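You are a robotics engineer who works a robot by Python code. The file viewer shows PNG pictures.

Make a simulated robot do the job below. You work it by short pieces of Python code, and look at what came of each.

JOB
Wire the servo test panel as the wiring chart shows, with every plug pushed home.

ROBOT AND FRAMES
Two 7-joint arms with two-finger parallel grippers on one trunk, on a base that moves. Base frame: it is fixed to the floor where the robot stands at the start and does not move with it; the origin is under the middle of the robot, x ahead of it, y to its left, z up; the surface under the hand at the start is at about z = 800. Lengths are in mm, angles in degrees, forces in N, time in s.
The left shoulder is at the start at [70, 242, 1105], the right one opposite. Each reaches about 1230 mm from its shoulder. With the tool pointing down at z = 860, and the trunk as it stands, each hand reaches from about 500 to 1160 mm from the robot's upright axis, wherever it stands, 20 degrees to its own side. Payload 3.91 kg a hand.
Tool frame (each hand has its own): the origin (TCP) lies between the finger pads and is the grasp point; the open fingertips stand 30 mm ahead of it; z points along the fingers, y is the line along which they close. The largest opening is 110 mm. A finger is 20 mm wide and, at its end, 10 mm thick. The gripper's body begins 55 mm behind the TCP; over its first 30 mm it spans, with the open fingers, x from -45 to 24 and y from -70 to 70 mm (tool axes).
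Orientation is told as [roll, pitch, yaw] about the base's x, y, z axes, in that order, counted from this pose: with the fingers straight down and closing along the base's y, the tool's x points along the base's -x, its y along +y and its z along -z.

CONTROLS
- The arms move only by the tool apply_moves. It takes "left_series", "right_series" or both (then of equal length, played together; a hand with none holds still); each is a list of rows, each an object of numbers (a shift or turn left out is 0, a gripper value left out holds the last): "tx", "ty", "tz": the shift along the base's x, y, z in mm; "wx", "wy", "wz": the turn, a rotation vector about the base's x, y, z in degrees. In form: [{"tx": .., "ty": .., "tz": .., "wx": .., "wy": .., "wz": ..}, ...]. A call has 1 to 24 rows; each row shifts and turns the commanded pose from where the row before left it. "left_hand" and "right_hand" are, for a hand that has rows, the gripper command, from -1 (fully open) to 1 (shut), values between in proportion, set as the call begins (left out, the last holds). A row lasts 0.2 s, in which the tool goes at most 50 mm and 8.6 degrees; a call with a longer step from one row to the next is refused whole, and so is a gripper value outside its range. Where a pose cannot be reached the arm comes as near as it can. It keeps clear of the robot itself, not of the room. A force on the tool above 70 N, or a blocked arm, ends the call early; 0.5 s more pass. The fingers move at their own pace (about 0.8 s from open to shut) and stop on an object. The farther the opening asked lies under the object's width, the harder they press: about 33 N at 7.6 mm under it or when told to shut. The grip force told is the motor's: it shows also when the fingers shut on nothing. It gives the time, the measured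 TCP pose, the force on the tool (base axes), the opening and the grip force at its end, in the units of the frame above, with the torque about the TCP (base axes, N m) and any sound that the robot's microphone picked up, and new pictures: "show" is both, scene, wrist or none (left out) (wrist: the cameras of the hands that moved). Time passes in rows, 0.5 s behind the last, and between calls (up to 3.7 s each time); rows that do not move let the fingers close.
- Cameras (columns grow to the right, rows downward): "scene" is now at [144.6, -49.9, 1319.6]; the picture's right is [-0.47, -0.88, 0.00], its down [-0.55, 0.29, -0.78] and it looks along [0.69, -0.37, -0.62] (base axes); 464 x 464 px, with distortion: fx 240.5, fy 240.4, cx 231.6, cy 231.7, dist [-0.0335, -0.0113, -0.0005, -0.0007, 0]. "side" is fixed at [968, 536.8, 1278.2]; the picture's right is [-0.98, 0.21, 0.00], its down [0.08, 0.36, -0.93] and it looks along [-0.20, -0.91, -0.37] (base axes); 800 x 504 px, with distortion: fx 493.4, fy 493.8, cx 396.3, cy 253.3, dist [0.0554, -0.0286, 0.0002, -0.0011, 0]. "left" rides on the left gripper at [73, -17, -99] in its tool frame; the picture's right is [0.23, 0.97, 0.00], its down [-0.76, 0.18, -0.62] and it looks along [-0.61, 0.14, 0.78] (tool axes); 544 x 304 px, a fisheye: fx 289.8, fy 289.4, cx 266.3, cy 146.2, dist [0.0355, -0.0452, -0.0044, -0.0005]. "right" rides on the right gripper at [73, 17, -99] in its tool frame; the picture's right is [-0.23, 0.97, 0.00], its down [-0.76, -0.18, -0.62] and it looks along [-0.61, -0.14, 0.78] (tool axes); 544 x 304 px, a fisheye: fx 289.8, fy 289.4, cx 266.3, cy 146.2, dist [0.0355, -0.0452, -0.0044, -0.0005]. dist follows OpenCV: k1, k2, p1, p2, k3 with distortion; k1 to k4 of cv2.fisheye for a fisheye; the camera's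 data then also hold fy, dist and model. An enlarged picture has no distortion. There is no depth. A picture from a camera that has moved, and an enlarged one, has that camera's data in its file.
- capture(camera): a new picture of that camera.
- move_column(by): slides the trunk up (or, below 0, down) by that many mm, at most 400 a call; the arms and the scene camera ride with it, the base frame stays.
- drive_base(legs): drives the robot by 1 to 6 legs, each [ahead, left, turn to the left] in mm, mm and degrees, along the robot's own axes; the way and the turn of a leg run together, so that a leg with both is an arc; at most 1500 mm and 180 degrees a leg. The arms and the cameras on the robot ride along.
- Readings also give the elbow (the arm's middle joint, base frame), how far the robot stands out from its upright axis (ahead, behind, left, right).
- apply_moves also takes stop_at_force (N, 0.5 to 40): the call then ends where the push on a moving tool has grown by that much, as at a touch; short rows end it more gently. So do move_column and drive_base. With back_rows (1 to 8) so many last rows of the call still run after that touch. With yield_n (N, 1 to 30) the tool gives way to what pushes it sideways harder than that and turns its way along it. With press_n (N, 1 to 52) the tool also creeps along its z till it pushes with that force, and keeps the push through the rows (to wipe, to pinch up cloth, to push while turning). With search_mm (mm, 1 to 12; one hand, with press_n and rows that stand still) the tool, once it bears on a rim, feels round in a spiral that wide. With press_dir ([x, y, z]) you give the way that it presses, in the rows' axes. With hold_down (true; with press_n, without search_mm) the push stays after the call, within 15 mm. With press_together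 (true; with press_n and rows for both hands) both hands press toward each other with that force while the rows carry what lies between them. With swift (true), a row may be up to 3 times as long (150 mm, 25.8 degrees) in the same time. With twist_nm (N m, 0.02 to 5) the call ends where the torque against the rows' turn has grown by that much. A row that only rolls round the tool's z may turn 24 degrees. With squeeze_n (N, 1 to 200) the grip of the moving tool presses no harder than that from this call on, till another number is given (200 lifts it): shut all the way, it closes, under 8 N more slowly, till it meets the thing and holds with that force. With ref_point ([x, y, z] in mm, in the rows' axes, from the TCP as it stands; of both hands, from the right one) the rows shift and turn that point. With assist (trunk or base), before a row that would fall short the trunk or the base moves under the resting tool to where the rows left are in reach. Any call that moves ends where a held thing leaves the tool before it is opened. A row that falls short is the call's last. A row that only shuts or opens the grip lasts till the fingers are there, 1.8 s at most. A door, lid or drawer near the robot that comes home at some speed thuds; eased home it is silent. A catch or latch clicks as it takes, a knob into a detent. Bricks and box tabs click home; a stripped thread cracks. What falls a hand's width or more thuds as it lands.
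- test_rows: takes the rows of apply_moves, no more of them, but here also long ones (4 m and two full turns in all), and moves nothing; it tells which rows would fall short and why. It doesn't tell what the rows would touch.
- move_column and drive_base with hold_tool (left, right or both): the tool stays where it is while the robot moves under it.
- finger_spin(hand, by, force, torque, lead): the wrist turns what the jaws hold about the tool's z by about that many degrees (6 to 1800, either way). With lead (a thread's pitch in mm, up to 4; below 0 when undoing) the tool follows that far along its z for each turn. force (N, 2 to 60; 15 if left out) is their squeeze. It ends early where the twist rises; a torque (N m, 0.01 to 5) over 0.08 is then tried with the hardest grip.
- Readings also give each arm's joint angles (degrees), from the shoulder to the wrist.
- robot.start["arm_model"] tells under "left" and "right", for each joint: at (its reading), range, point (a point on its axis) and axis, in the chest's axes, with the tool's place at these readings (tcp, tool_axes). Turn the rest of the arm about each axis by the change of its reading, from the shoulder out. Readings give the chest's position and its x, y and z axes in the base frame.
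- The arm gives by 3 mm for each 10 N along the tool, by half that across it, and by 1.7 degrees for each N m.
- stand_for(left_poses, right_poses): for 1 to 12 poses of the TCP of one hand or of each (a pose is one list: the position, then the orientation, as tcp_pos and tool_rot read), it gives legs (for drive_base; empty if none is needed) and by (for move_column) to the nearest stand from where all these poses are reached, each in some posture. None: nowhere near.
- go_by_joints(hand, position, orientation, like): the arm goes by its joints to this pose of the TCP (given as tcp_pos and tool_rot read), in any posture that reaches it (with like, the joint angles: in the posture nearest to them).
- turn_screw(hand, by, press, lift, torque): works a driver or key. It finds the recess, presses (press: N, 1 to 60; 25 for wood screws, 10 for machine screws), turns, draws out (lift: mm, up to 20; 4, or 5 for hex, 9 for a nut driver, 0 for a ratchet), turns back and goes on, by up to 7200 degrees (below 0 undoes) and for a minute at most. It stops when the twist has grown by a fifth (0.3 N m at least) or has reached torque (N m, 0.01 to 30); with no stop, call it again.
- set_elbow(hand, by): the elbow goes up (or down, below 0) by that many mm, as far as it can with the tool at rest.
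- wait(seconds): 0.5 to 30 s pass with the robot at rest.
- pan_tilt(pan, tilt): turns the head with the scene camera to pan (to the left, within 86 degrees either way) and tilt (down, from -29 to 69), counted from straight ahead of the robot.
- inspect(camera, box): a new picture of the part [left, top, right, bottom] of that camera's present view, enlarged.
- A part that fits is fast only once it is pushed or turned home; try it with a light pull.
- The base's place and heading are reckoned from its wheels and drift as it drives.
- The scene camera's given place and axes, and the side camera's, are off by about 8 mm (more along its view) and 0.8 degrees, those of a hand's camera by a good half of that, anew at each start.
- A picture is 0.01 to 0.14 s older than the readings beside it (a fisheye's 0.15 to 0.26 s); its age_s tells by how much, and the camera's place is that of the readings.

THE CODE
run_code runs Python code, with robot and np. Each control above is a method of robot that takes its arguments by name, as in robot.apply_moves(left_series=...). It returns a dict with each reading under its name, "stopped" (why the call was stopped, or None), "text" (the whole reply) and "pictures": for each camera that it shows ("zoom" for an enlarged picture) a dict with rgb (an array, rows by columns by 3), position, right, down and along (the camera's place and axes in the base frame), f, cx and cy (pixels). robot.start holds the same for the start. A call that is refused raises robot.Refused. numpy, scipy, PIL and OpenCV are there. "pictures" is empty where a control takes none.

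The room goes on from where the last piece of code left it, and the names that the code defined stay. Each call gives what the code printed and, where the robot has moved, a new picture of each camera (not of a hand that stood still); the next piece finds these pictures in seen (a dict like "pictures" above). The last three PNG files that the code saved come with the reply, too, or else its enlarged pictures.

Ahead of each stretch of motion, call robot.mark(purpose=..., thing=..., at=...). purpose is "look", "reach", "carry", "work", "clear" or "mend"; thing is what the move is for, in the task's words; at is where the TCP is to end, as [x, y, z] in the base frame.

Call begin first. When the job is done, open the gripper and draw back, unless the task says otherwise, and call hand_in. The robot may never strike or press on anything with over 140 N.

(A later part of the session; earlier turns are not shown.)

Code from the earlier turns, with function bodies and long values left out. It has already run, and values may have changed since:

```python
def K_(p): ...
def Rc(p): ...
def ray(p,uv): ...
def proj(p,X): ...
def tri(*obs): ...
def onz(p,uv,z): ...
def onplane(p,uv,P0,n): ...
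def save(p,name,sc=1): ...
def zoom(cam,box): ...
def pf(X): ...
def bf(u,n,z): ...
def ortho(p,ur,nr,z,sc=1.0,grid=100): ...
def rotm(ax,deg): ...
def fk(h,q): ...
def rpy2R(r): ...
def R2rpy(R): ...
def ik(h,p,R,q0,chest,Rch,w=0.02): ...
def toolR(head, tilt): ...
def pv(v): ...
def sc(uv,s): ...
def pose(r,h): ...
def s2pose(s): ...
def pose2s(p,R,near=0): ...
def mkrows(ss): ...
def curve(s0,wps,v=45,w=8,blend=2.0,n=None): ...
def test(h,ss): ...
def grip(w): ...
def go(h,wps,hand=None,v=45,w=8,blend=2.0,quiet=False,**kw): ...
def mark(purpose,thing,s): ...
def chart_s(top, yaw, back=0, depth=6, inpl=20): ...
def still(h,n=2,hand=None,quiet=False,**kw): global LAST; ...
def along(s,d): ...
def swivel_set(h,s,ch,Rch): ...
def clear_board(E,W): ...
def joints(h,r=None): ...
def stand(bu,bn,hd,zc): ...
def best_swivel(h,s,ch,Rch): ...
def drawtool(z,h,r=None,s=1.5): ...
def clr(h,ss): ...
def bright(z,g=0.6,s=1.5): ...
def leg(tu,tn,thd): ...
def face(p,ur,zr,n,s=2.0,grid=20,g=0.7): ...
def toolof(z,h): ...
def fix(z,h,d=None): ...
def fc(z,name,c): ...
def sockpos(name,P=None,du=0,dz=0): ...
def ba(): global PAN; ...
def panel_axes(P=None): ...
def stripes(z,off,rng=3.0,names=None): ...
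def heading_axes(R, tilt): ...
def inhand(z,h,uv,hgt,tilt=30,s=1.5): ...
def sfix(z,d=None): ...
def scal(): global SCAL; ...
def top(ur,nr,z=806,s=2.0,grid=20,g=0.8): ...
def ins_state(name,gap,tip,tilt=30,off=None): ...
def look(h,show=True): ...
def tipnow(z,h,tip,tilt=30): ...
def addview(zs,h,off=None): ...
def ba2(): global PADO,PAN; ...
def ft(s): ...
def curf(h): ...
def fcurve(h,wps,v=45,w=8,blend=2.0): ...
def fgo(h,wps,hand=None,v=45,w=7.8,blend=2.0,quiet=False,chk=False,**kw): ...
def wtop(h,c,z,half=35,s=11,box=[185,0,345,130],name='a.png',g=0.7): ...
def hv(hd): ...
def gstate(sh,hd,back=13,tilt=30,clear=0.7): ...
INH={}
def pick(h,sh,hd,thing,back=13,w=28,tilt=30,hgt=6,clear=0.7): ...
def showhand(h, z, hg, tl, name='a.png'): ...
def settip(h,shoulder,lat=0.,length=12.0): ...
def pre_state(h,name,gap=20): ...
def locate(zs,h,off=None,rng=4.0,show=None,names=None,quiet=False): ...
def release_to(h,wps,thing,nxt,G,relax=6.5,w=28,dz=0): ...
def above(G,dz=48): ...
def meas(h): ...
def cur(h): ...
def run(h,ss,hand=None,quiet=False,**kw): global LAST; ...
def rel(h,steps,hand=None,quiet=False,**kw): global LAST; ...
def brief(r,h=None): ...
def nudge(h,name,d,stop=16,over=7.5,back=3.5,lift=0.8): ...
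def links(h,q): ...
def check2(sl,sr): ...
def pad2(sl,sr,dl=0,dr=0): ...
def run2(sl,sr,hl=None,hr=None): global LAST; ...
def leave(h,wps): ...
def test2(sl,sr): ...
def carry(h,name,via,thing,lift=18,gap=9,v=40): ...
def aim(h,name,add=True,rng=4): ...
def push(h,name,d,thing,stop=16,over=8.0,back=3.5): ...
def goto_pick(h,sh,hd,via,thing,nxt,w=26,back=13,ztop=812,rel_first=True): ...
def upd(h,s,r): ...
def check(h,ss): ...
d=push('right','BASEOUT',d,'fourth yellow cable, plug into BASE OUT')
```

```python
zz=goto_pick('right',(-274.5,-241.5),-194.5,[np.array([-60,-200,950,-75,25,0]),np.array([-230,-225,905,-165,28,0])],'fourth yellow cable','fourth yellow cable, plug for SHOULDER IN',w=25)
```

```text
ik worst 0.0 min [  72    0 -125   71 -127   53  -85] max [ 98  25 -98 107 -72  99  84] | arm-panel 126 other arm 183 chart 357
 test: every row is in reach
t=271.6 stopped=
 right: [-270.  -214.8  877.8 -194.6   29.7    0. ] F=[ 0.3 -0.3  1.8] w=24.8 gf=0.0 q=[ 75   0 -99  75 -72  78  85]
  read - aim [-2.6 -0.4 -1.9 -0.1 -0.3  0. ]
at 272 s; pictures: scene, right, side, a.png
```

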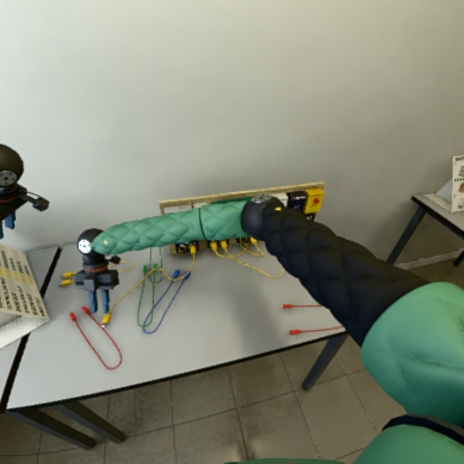

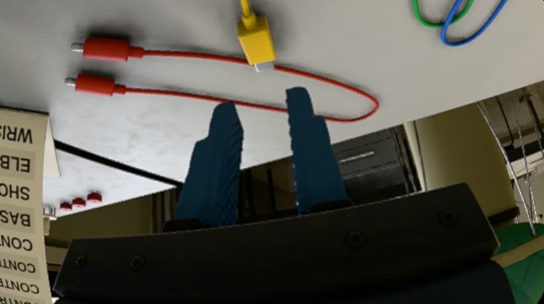

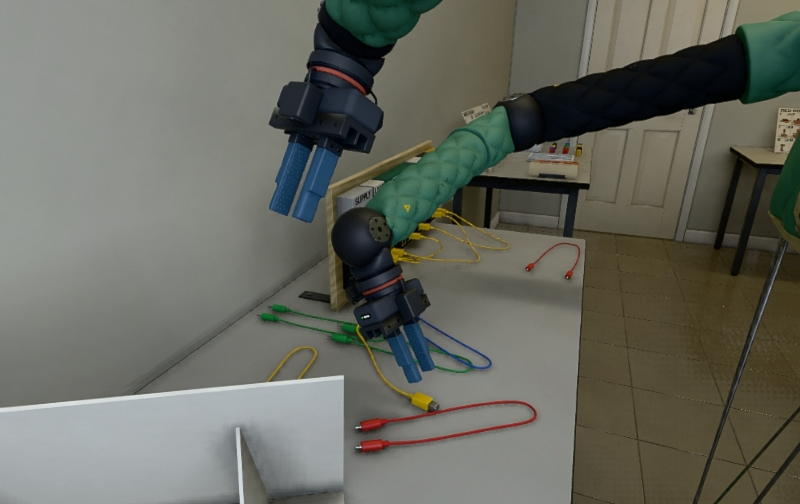

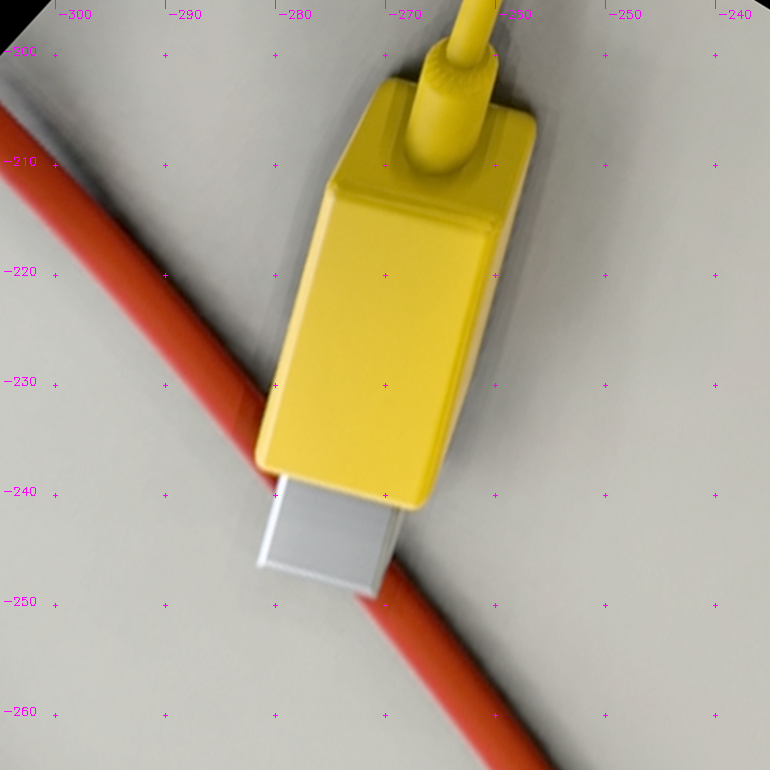

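```python
r=pick('right',(-274.0,-239.7),-194.8,'fourth yellow cable, plug for SHOULDER IN',w=25,back=14,clear=0.6)
```

```text
t=273.5 stopped=
 right: [-267.6 -211.3  831.8 -194.7   29.8   -0.3] F=[ 0.4 -0.1 -0.5] w=16.0 gf=33.3 q=[  73    0 -100   72  -74   76   83]
axis height -26.0 tilt 29.8
at 274 s; pictures: scene, right, side, a.png
```

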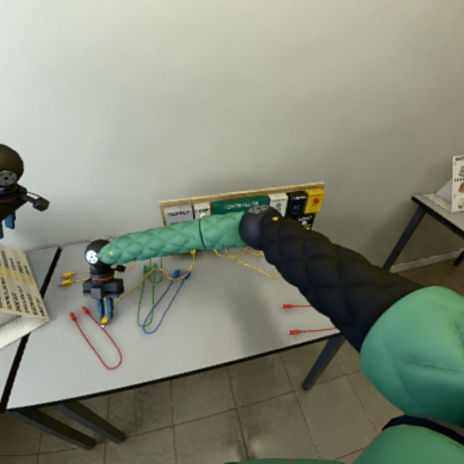

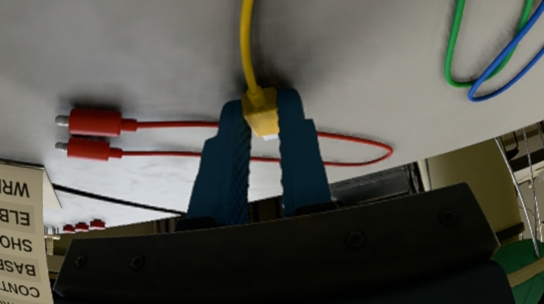

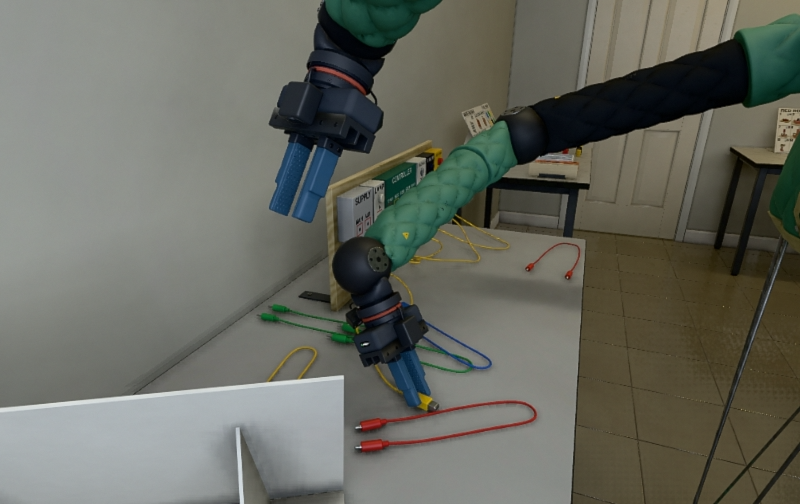

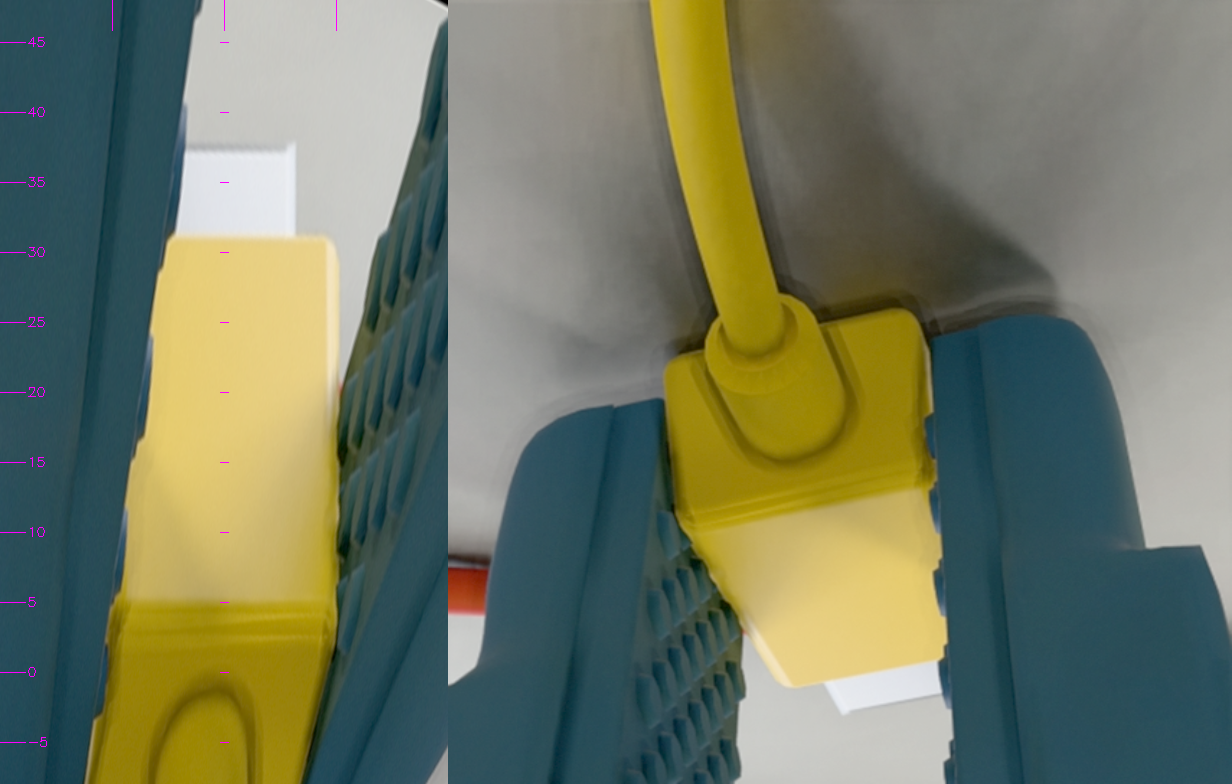

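```python
INH['right']['up']=-25.8; settip('right',30.6,0.1)
d=carry('right','SHOULDERIN',[np.array([-225,-255,925,-175,30,0]),np.array([-70,-315,1000,-118,28,0]),np.array([150,-265,985,-50,28,0]),np.array([248,-160,912,-6,30,0])],'fourth yellow cable, plug for SHOULDER IN')
```

```text
ik worst 0.0 min [  72    0 -131   71 -137   45  -93] max [  99   47 -100  127  -72  101   82] | arm-panel 144 other arm 210 chart 365
t=282.5 stopped=
 right: [250.2 -57.5 885.5   0.2  29.7  -0.3] F=[ 0.1 -0.4  0.9] w=16.1 gf=33.0 q=[  93   45 -122  106 -132   51  -98]
  read - aim [-0.1  0.7  0.7 -0.  -0.1 -0.3]
locate off [-0.26, -0.4, 1.28] turn [0.11, 0.01, -0.03] n 130 good 129 rms 0.03 ['BASEOUT', 'ELBOWIN', 'ELBOWOUT', 'GRIPIN', 'GRIPOUT', 'SHOULDERIN', 'SHOULDEROUT', 'WRISTIN', 'WRISTOUT']
socket - tip [-0.5  6.8 -0.1] tool [250.4 -56.3 886.3   0.4  29.6  -0.4] tilt at grip 29.8
at 283 s; pictures: scene, right, side, a.png
```

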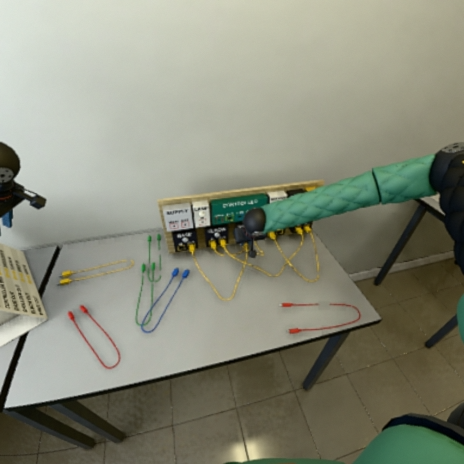

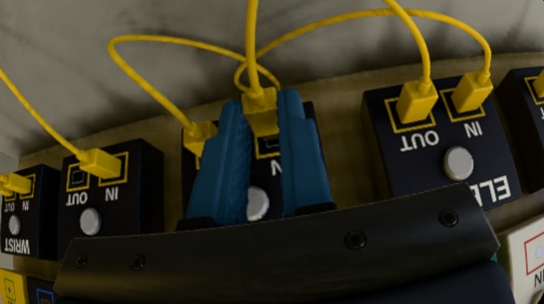

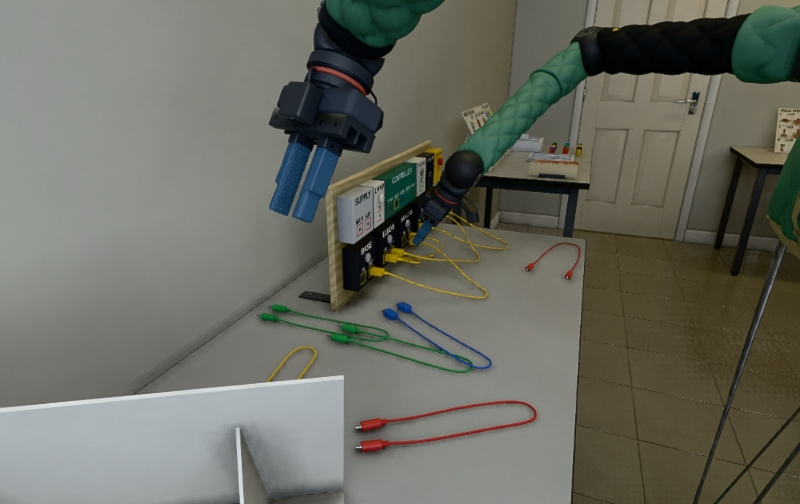

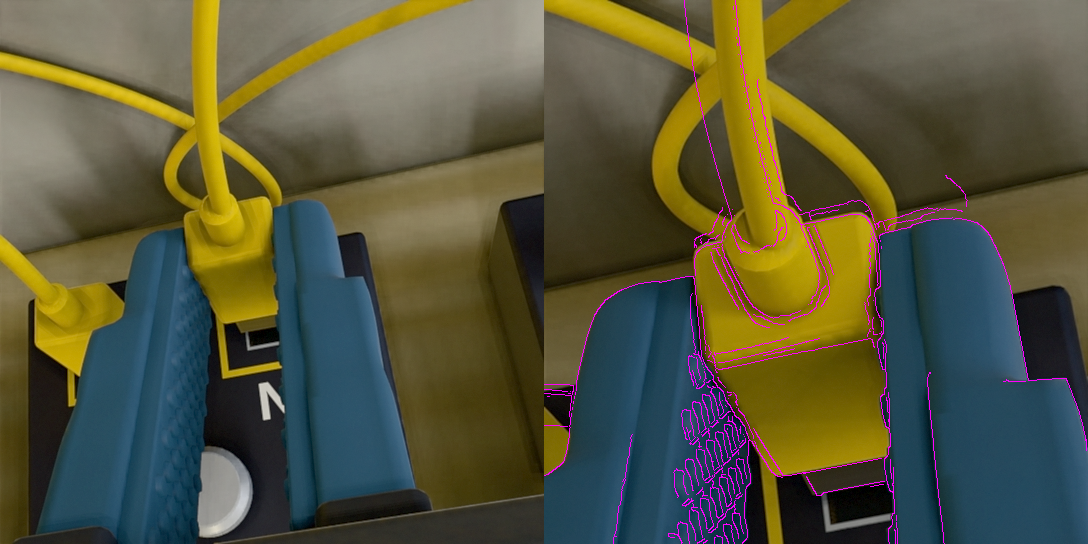

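```python
d=push('right','SHOULDERIN',d,'fourth yellow cable, plug into SHOULDER IN')
save(top((-80,40),(-150,-50),808,8,10),'b.png'); save(np.vstack([bright(zoom('side',[372,292,428,326]),0.8,1),bright(zoom('side',[315,315,375,352]),0.8,1)]),'c.png')
```

```text
t=286.5 stopped=
 right: [249.7 -40.1 886.3   0.2  30.1  -0.2] F=[-0.9  6.8  0.6] w=16.0 gf=33.1 q=[  93   44 -122  104 -131   51  -99]
 a touch in row 13; it went on from row 14: 
 heard: snap
locate off [-0.42, -1.04, -0.25] turn [0.42, 0.63, -0.05] n 125 good 124 rms 0.03 ['BASEOUT', 'ELBOWIN', 'ELBOWOUT', 'GRIPIN', 'GRIPOUT', 'SHOULDERIN', 'SHOULDEROUT', 'WRISTIN', 'WRISTOUT']
socket - tip [  0.5 -11.4  -0.9] tool [249.2 -38.9 885.3   0.3  30.   -0.2] tilt at grip 29.8
at 286 s; pictures: scene, right, side, a.png, b.png, c.png
```

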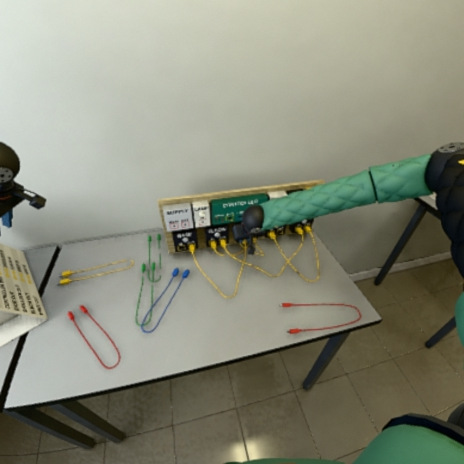

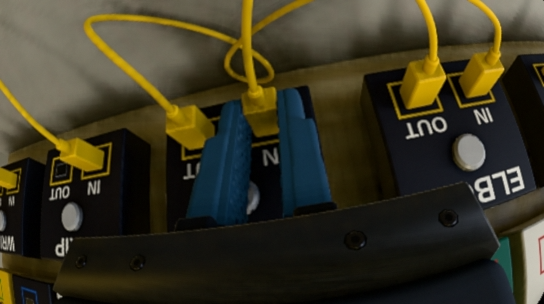

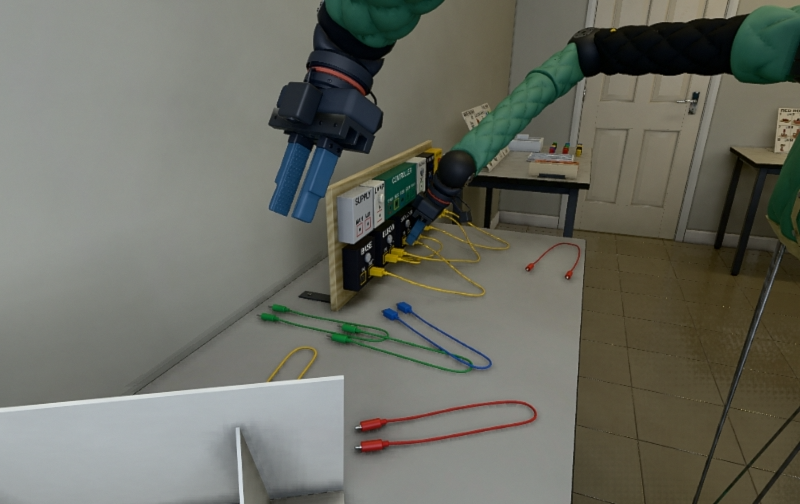

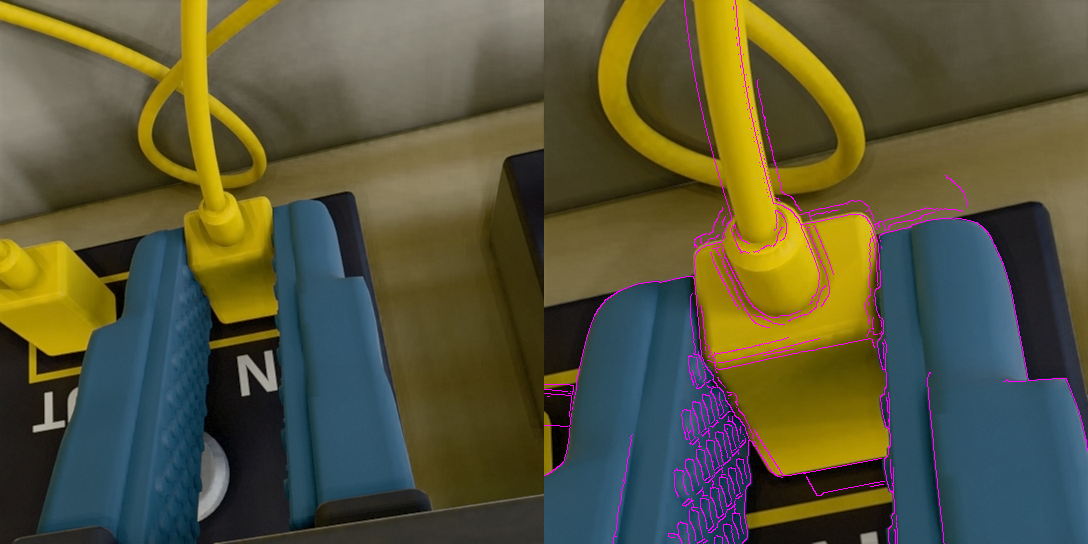

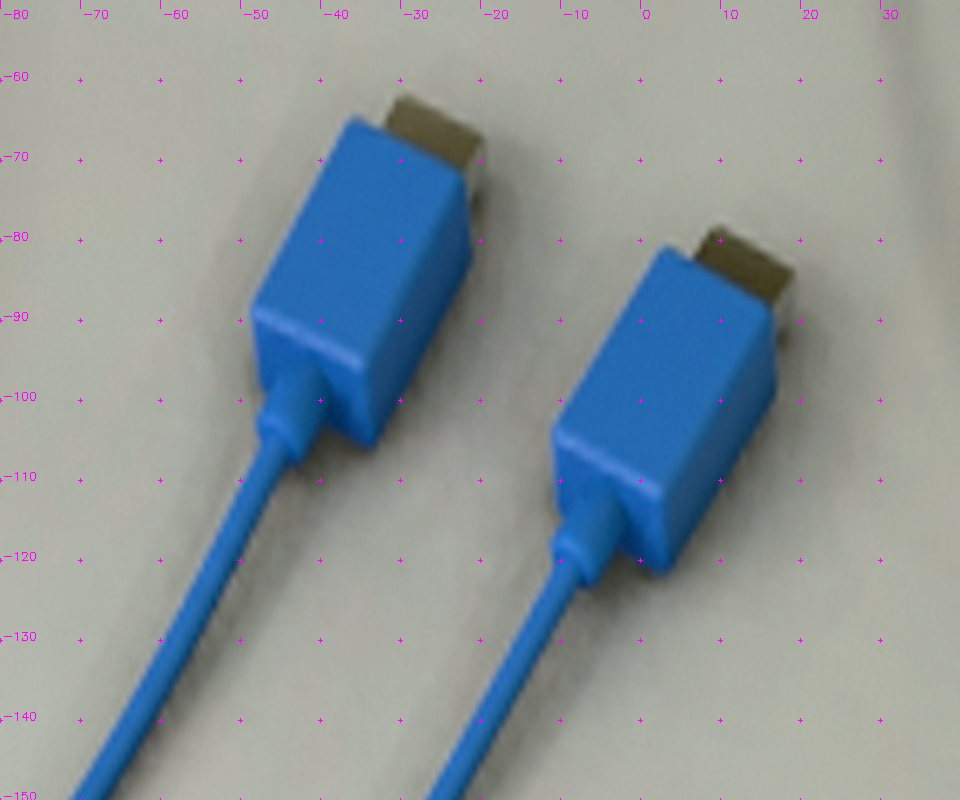

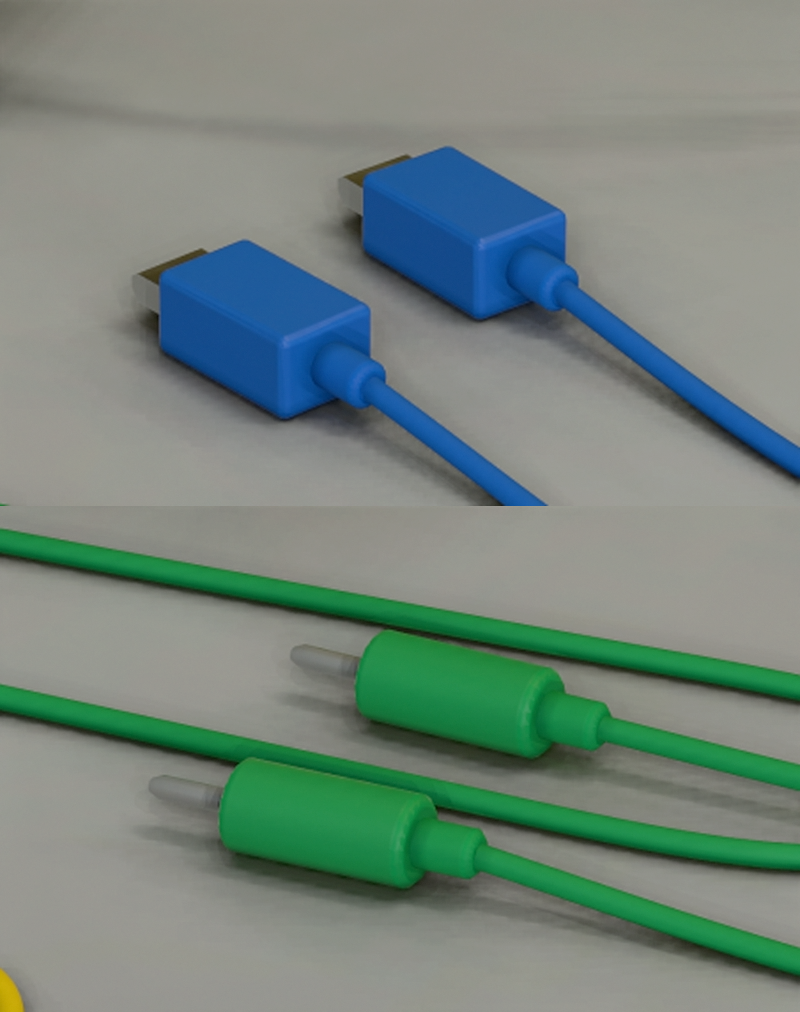

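```python
zz=goto_pick('right',(10,-88.3),-29.5,[np.array([120,-150,935,-12,30,0]),np.array([5,-112,895,-27,30,0])],'fourth yellow cable','blue cable, plug for CONTROLLER USB',w=26)
```

```text
ik worst 0.0 min [  83   18 -122   98 -131   50  -99] max [  96   47 -113  119 -126   81  -57] | arm-panel 130 other arm 384 chart 540
 test: every row is in reach
t=291.0 stopped=
 right: [  -5.6 -112.2  879.1  -29.5   29.6   -0.1] F=[-0.1 -0.3 -0.2] w=25.6 gf=0.0 q=[  87   19 -114  102 -126   81  -57]
  read - aim [-1.8  0.4 -0.6  0.  -0.4 -0.1]
at 291 s; pictures: scene, right, side, a.png
```

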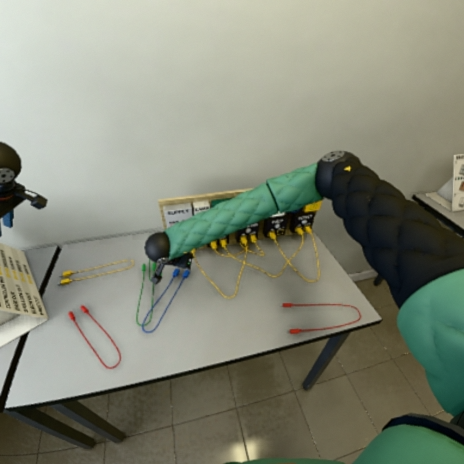

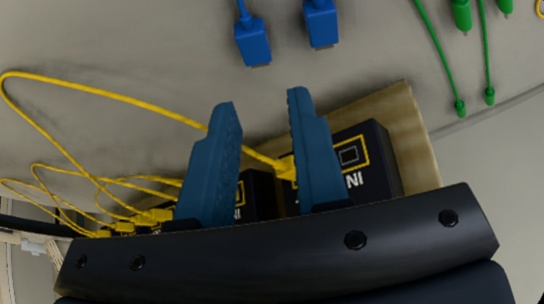

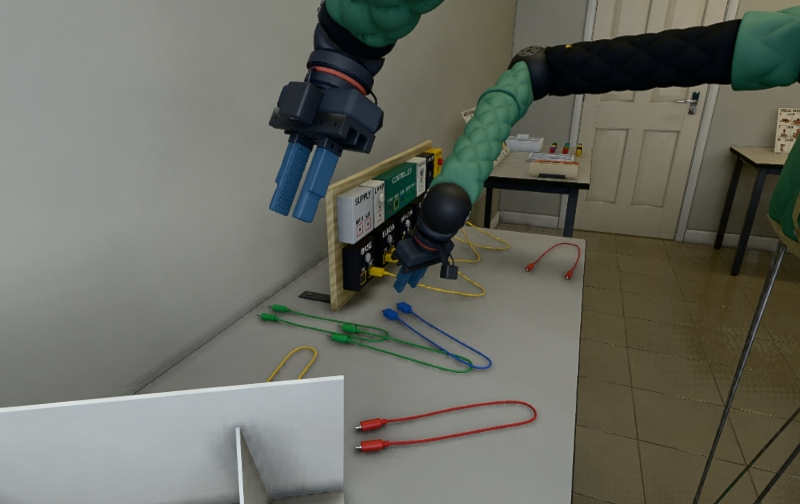

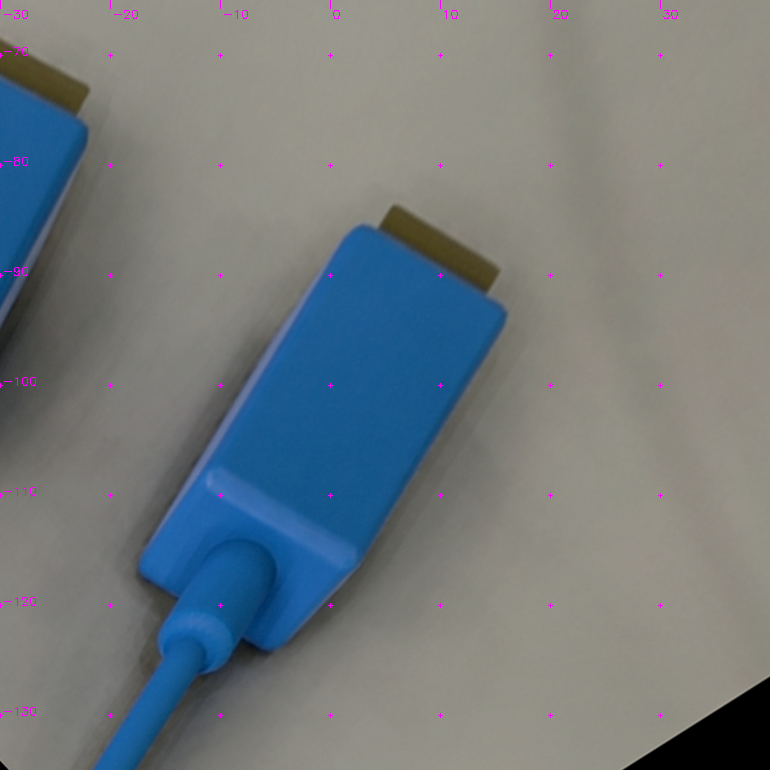

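```python
import inspect as _ins
r=pick('right',(9.3,-89.3),-31.5,'blue cable, plug for CONTROLLER USB',w=26,back=14,clear=0.5)
```

```text
t=292.9 stopped=
 right: [  -6.1 -111.8  831.3  -31.4   30.2    0.1] F=[-1.1  1.1  3.9] w=15.8 gf=33.7 q=[  83   18 -115   99 -129   80  -55]
axis height -24.8 tilt 30.1
at 293 s; pictures: scene, right, side, a.png
```

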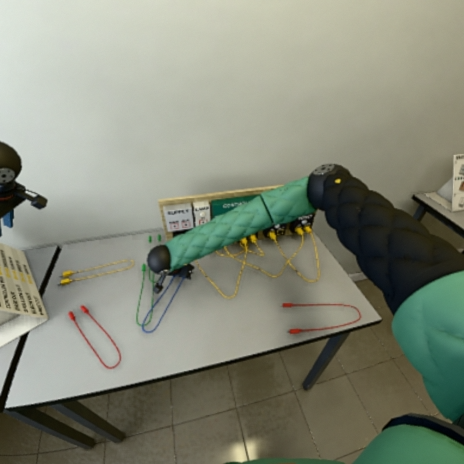

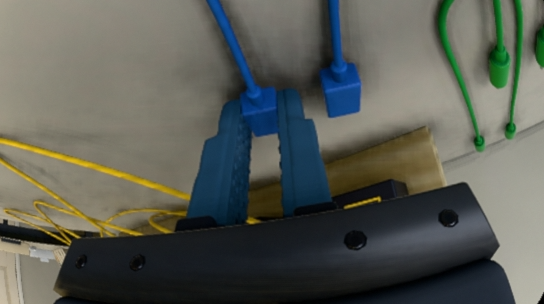

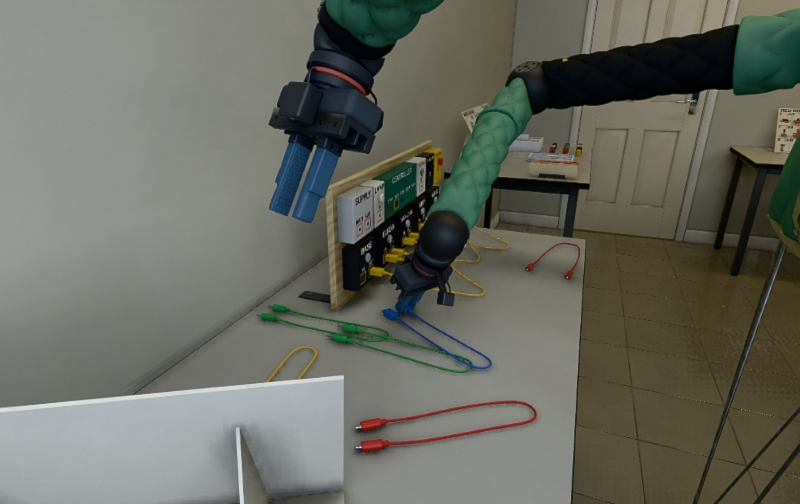

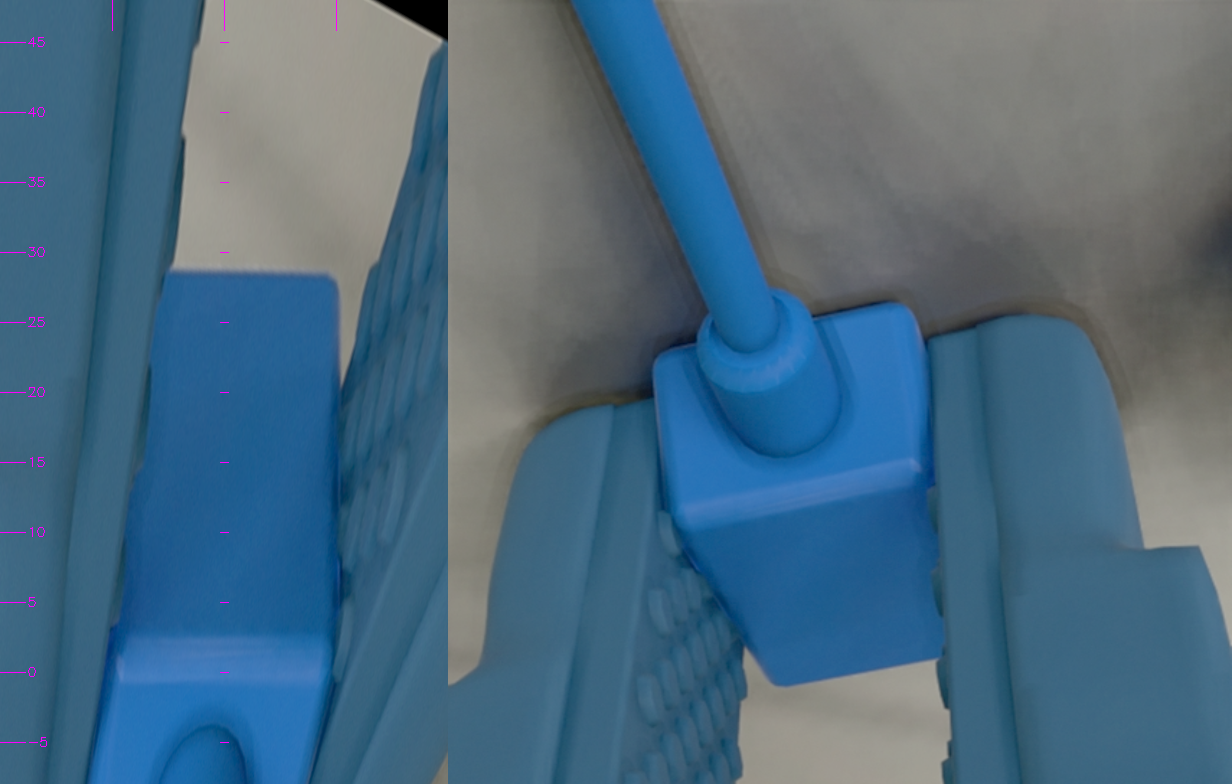

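View /tmp/a.png

```text
The path /tmp/a.png does not exist. Please provide a valid path.
```

```python
settip('right',28.0,0.,10.0); INH['right']['up']=-24.4
d=carry('right','USB',[[25,-135,905,-22,30,0],[170,-135,985,-4,30,0]],'blue cable, plug into CONTROLLER USB')
```

```text
ik worst 0.0 min [  83   18 -121   98 -130   55 -103] max [ 101   48 -115  118 -123   79  -55] | arm-panel 171 other arm 406 chart 539
t=296.4 stopped=
 right: [235.3 -54.1 993.4   0.7  29.9  -0.4] F=[-1.1 -0.3 -0.4] w=15.8 gf=33.0 q=[ 100   47 -119  110 -124   57 -102]
  read - aim [-0.3 -0.5 -0.6  0.5 -0.2 -0.4]
locate off [0.24, -1.68, -0.67] turn [0.22, 0.16, -0.01] n 431 good 429 rms 0.08 ['AUX', 'BASEIN', 'BASEOUT', 'BUS', 'CAMERA', 'ELBOWIN', 'ELBOWOUT', 'GRIPIN', 'GRIPOUT', 'LAMP', 'POWER', 'SHOULDERIN', 'SHOULDEROUT', 'STOP', 'STOPSW', 'TOUCH', 'TOUCHPAD', 'USB', 'WRISTIN', 'WRISTOUT']
socket - tip [-0.8  9.2  0.7] tool [236.8 -55.5 992.7   0.8  29.9  -0.3] tilt at grip 30.1
at 296 s; pictures: scene, right, side, a.png
```

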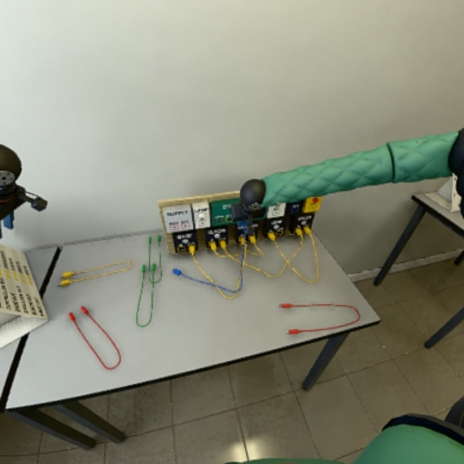

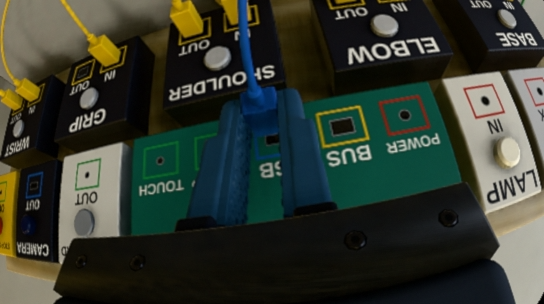

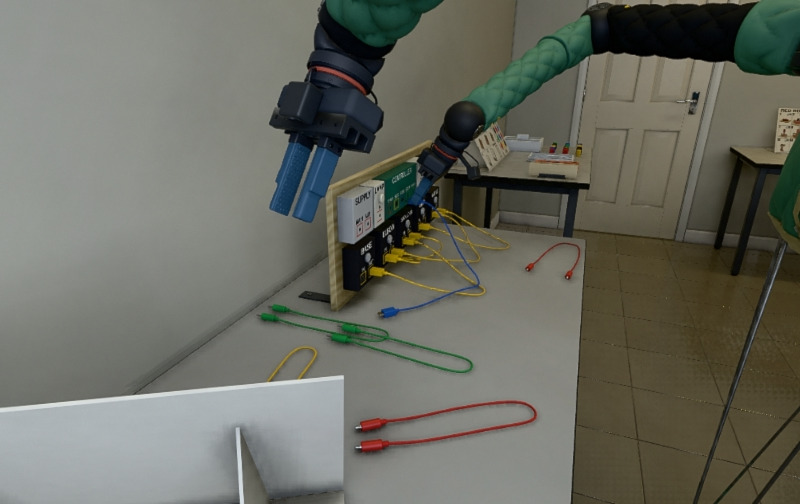

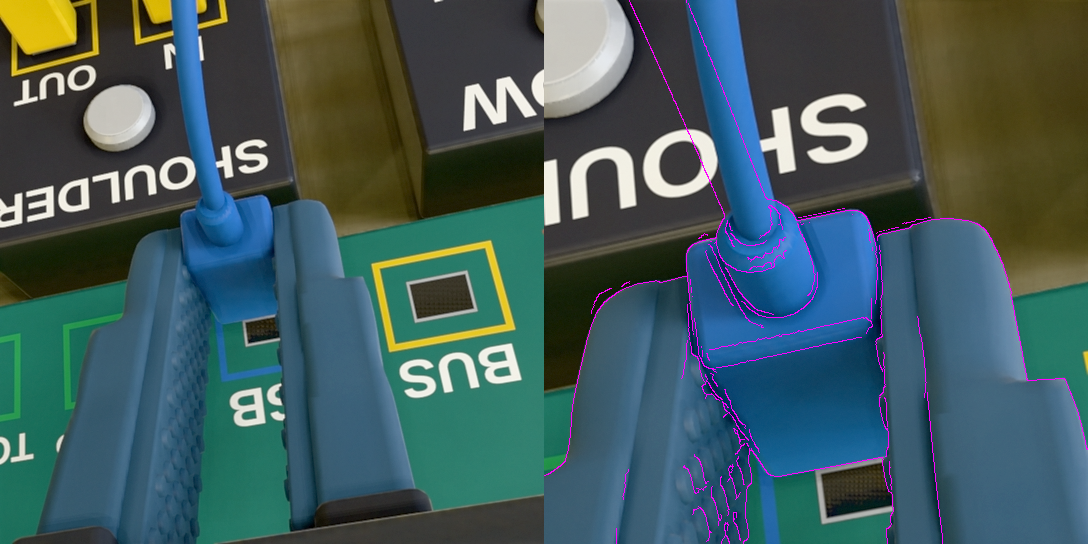

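```python
z=zoom('side',[370,295,410,325]); save(z,'b.png',1)
save(top((-220,300),(-320,160),806,2.0,20),'c.png')
```

```text
at 296 s; pictures: b.png, c.png
```

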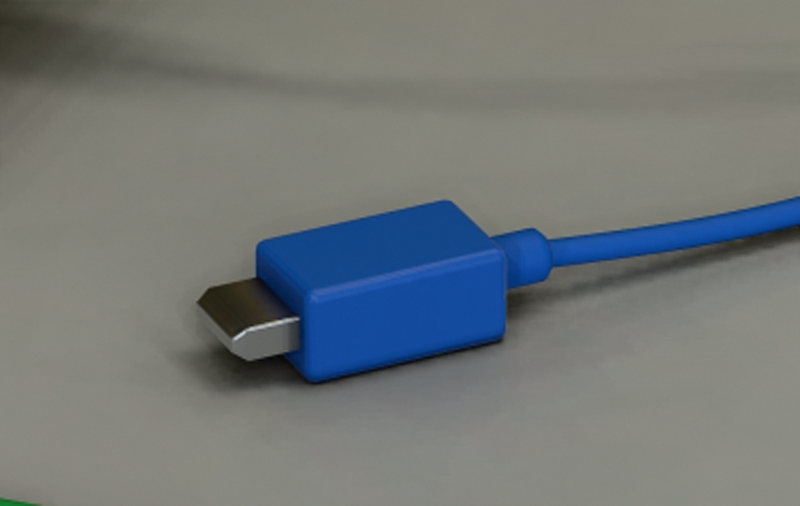

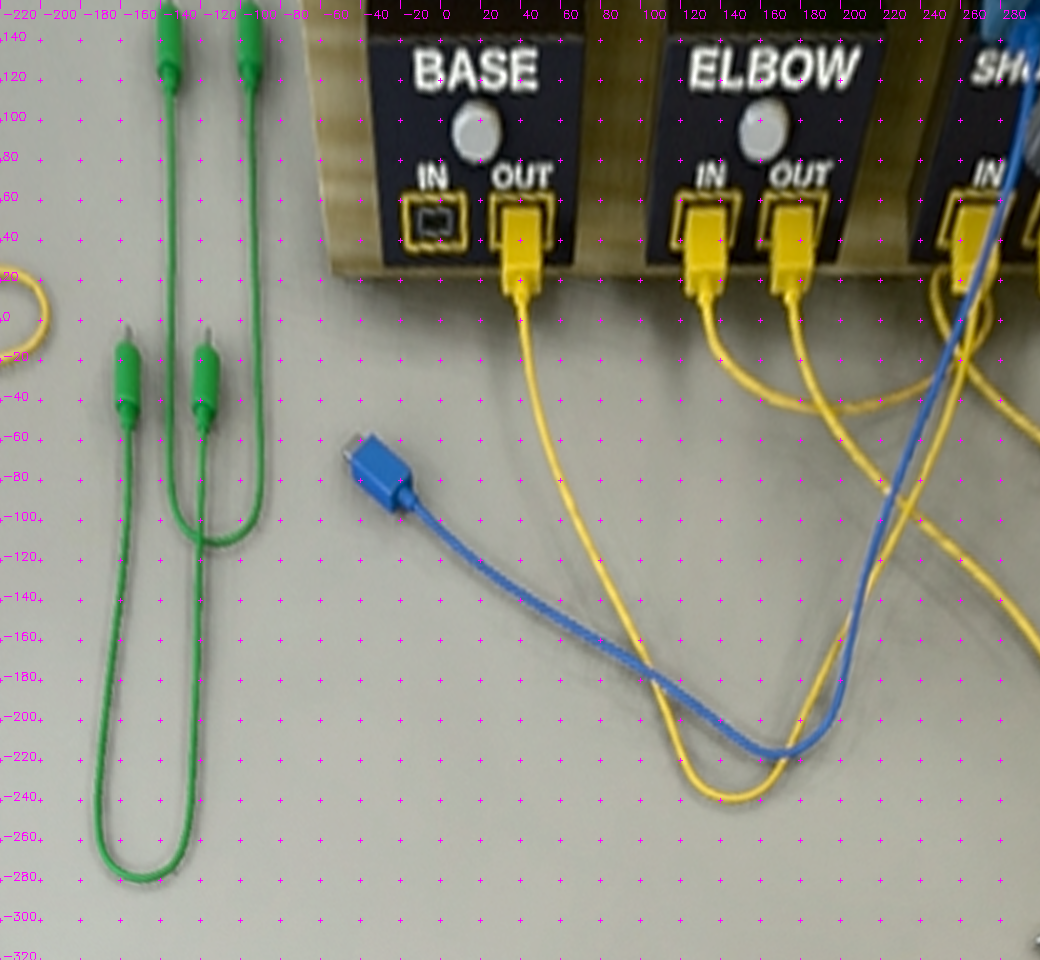

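```python
d=push('right','USB',d,'blue cable, plug into CONTROLLER USB')
```

```text
t=300.4 stopped=
 right: [235.4 -36.6 993.3   0.3  30.5   0.1] F=[-1.   7.6  0.2] w=15.8 gf=32.8 q=[ 100   46 -118  108 -123   56 -103]
 a touch in row 13; it went on from row 14: 
 heard: snap
locate off [-0.29, -0.47, -1.54] turn [0.06, 0.13, -0.0] n 335 good 335 rms 0.08 ['AUX', 'BUS', 'CAMERA', 'ELBOWIN', 'ELBOWOUT', 'GRIPIN', 'GRIPOUT', 'LAMP', 'POWER', 'SHOULDEROUT', 'STOP', 'TOUCH', 'TOUCHPAD', 'USB', 'WRISTIN', 'WRISTOUT']
socket - tip [ 0.1 -9.9 -0.2] tool [235.4 -35.3 992.5   0.4  30.3   0.2] tilt at grip 30.1
at 300 s; pictures: scene, right, side, a.png
```

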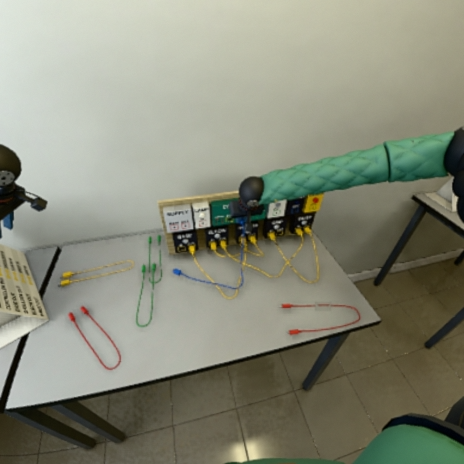

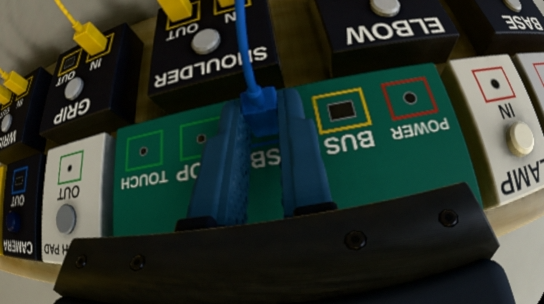

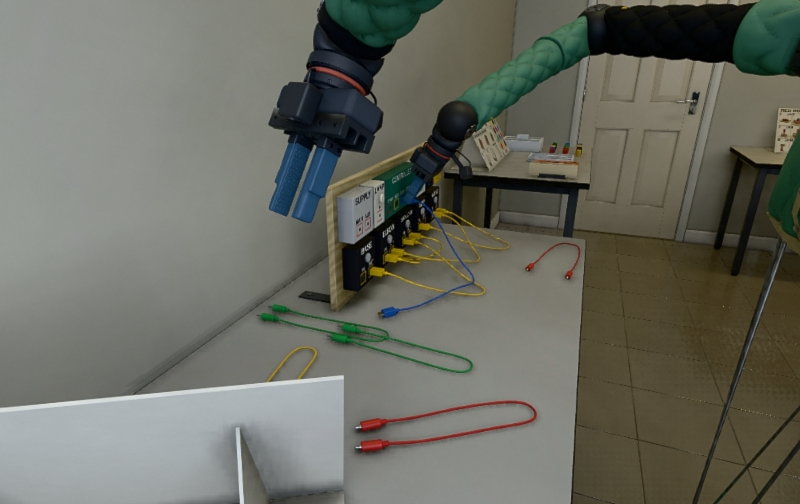

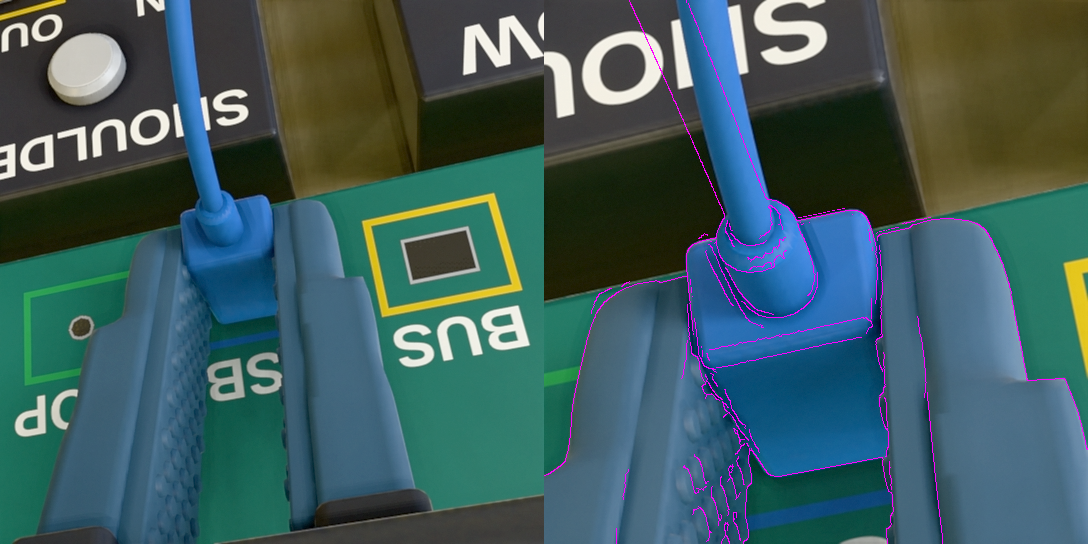

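```python
save(top((-80,20),(-130,-30),812,9,10),'a.png')
```

```text
at 300 s; pictures: a.png
```

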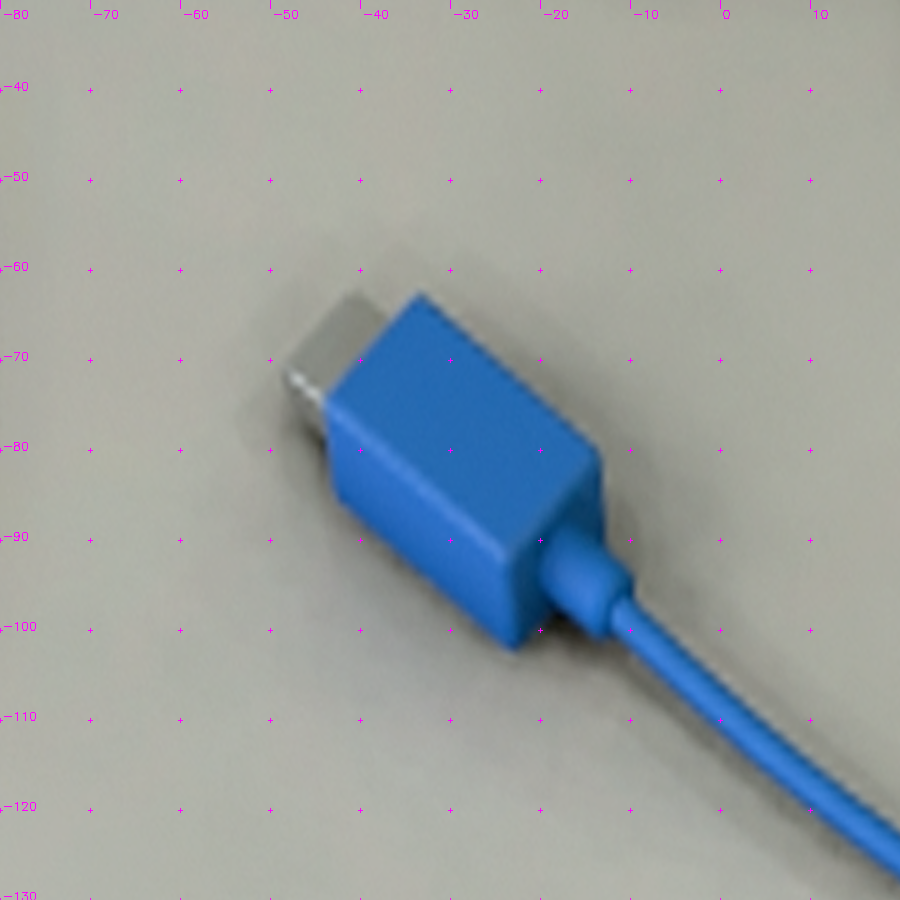

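```python
def gpts(h,s,w=26):
    p,R=s2pose(s); P=[]
    for x in np.linspace(-45,24,8):
        for y in np.linspace(-70,70,15):
            for z in (-55,-70,-85): P.append((x,y,z))
    for sg in (-1,1):
        for z in np.linspace(-55,30,18):
            for x in (-10,0,10):
                for y in (0,10 if z>0 else 16): P.append((x,sg*(w/2+y),z))
    cy=17 if h=='right' else -17
    for dx in (-15,15):
        for dy in (-22,0,22):
            for dz in (-15,12): P.append((73+dx,cy+dy,-99+dz))
    return np.array([pf(p+R@np.array(q)) for q in P])
BOX={'board':([-62,25,790],[598,45,1060]),'low':([-32,-6,830],[570,25,935]),'up':([-40,-6,945],[580,25,1045]),
     'knobs low':([8,-17,885],[560,-6,912]),'plugs low':([30,-48,851],[550,-6,867]),'stop':([534,-17,997],[556,-6,1019]),'lens':([454,-17,997],[476,-6,1019]),'lamp':([81,-17,997],[103,-6,1019]),'pad':([372,-12,995],[398,-6,1021])}
def gclear(h,ss,w=26):
    out={}
    for s in np.atleast_2d(ss):
        X=gpts(h,s,w)
        for k,(a,b) in BOX.items():
            dd=np.linalg.norm(np.maximum(np.maximum(np.array(a)-X,X-np.array(b)),0),axis=1).min(); out[k]=min(out.get(k,1e9),dd)
        out['table']=min(out.get('table',1e9),X[:,2].min()-800); out['wall']=min(out.get('wall',1e9),200-X[:,1].max())
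    print(' gripper clearance',{k:round(float(v),1) for k,v in out.items() if v<40})
for t in (30,35,38): gclear('right',ft(gstate((-38.6,-68.4),49,14,t)))
```

```text
 gripper clearance {'low': 21.1, 'up': 35.4, 'knobs low': 10.1, 'plugs low': 12.4, 'table': 0.7}
 gripper clearance {'low': 26.6, 'knobs low': 15.6, 'plugs low': 12.9, 'table': 0.7}
 gripper clearance {'low': 29.8, 'knobs low': 18.8, 'plugs low': 13.1, 'table': 0.7}
at 300 s; pictures: none, as the robot has not moved
```

```python
def goto_pick(h,sh,hd,via,thing,nxt,w=26,back=13,ztop=812,rel_first=True,tilt=30,dry=False,dz=48):
    G=gstate(sh,hd,back,tilt); ss=leave(h,via+[above(G,dz)]) if rel_first else fcurve(h,via+[above(G,dz)],44,7.8,2.5)
    check(h,np.vstack([ss,[ft(G)]])); gclear(h,np.vstack([ss[4:],[ft(G)]]),w); idx=np.unique(np.round(np.linspace(0,len(ss)-1,min(len(ss),24))).astype(int))
    rt=robot.test_rows(**{h+'_series':mkrows(np.vstack([ss[idx],[ft(G)]]))}); print(' test:',rt['text'],len(ss))
    if dry or 'every row' not in rt['text']: return None
    mark('reach',nxt,ft(G)); r=run(h,ss,hand=grip(w)); zz=wtop(h,G,ztop); return zz
zz=goto_pick('right',(-38.6,-68.4),49,[[130,-115,990,18,32,0],[-5,-100,905,44,35,0]],'','blue cable, plug for CAMERA OUT',w=26,back=14,tilt=35)
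```

```text
ik worst 0.0 min [  87   26 -122   99 -131   29 -129] max [ 102   48 -118  118 -122   58 -104] | arm-panel 152 other arm 485 chart 625
 gripper clearance {'low': 26.6, 'up': 26.6, 'knobs low': 15.6, 'plugs low': 12.9, 'table': 0.7}
 test: every row is in reach 16
t=304.8 stopped=
 right: [-17.2 -91.3 878.7  48.6  34.2  -0.1] F=[-0.1  0.2  0.1] w=25.9 gf=0.0 q=[  91   27 -121  103 -127   32 -130]
  read - aim [-2.2 -2.4 -0.3 -0.4 -0.8 -0.1]
at 305 s; pictures: scene, right, side, a.png
```

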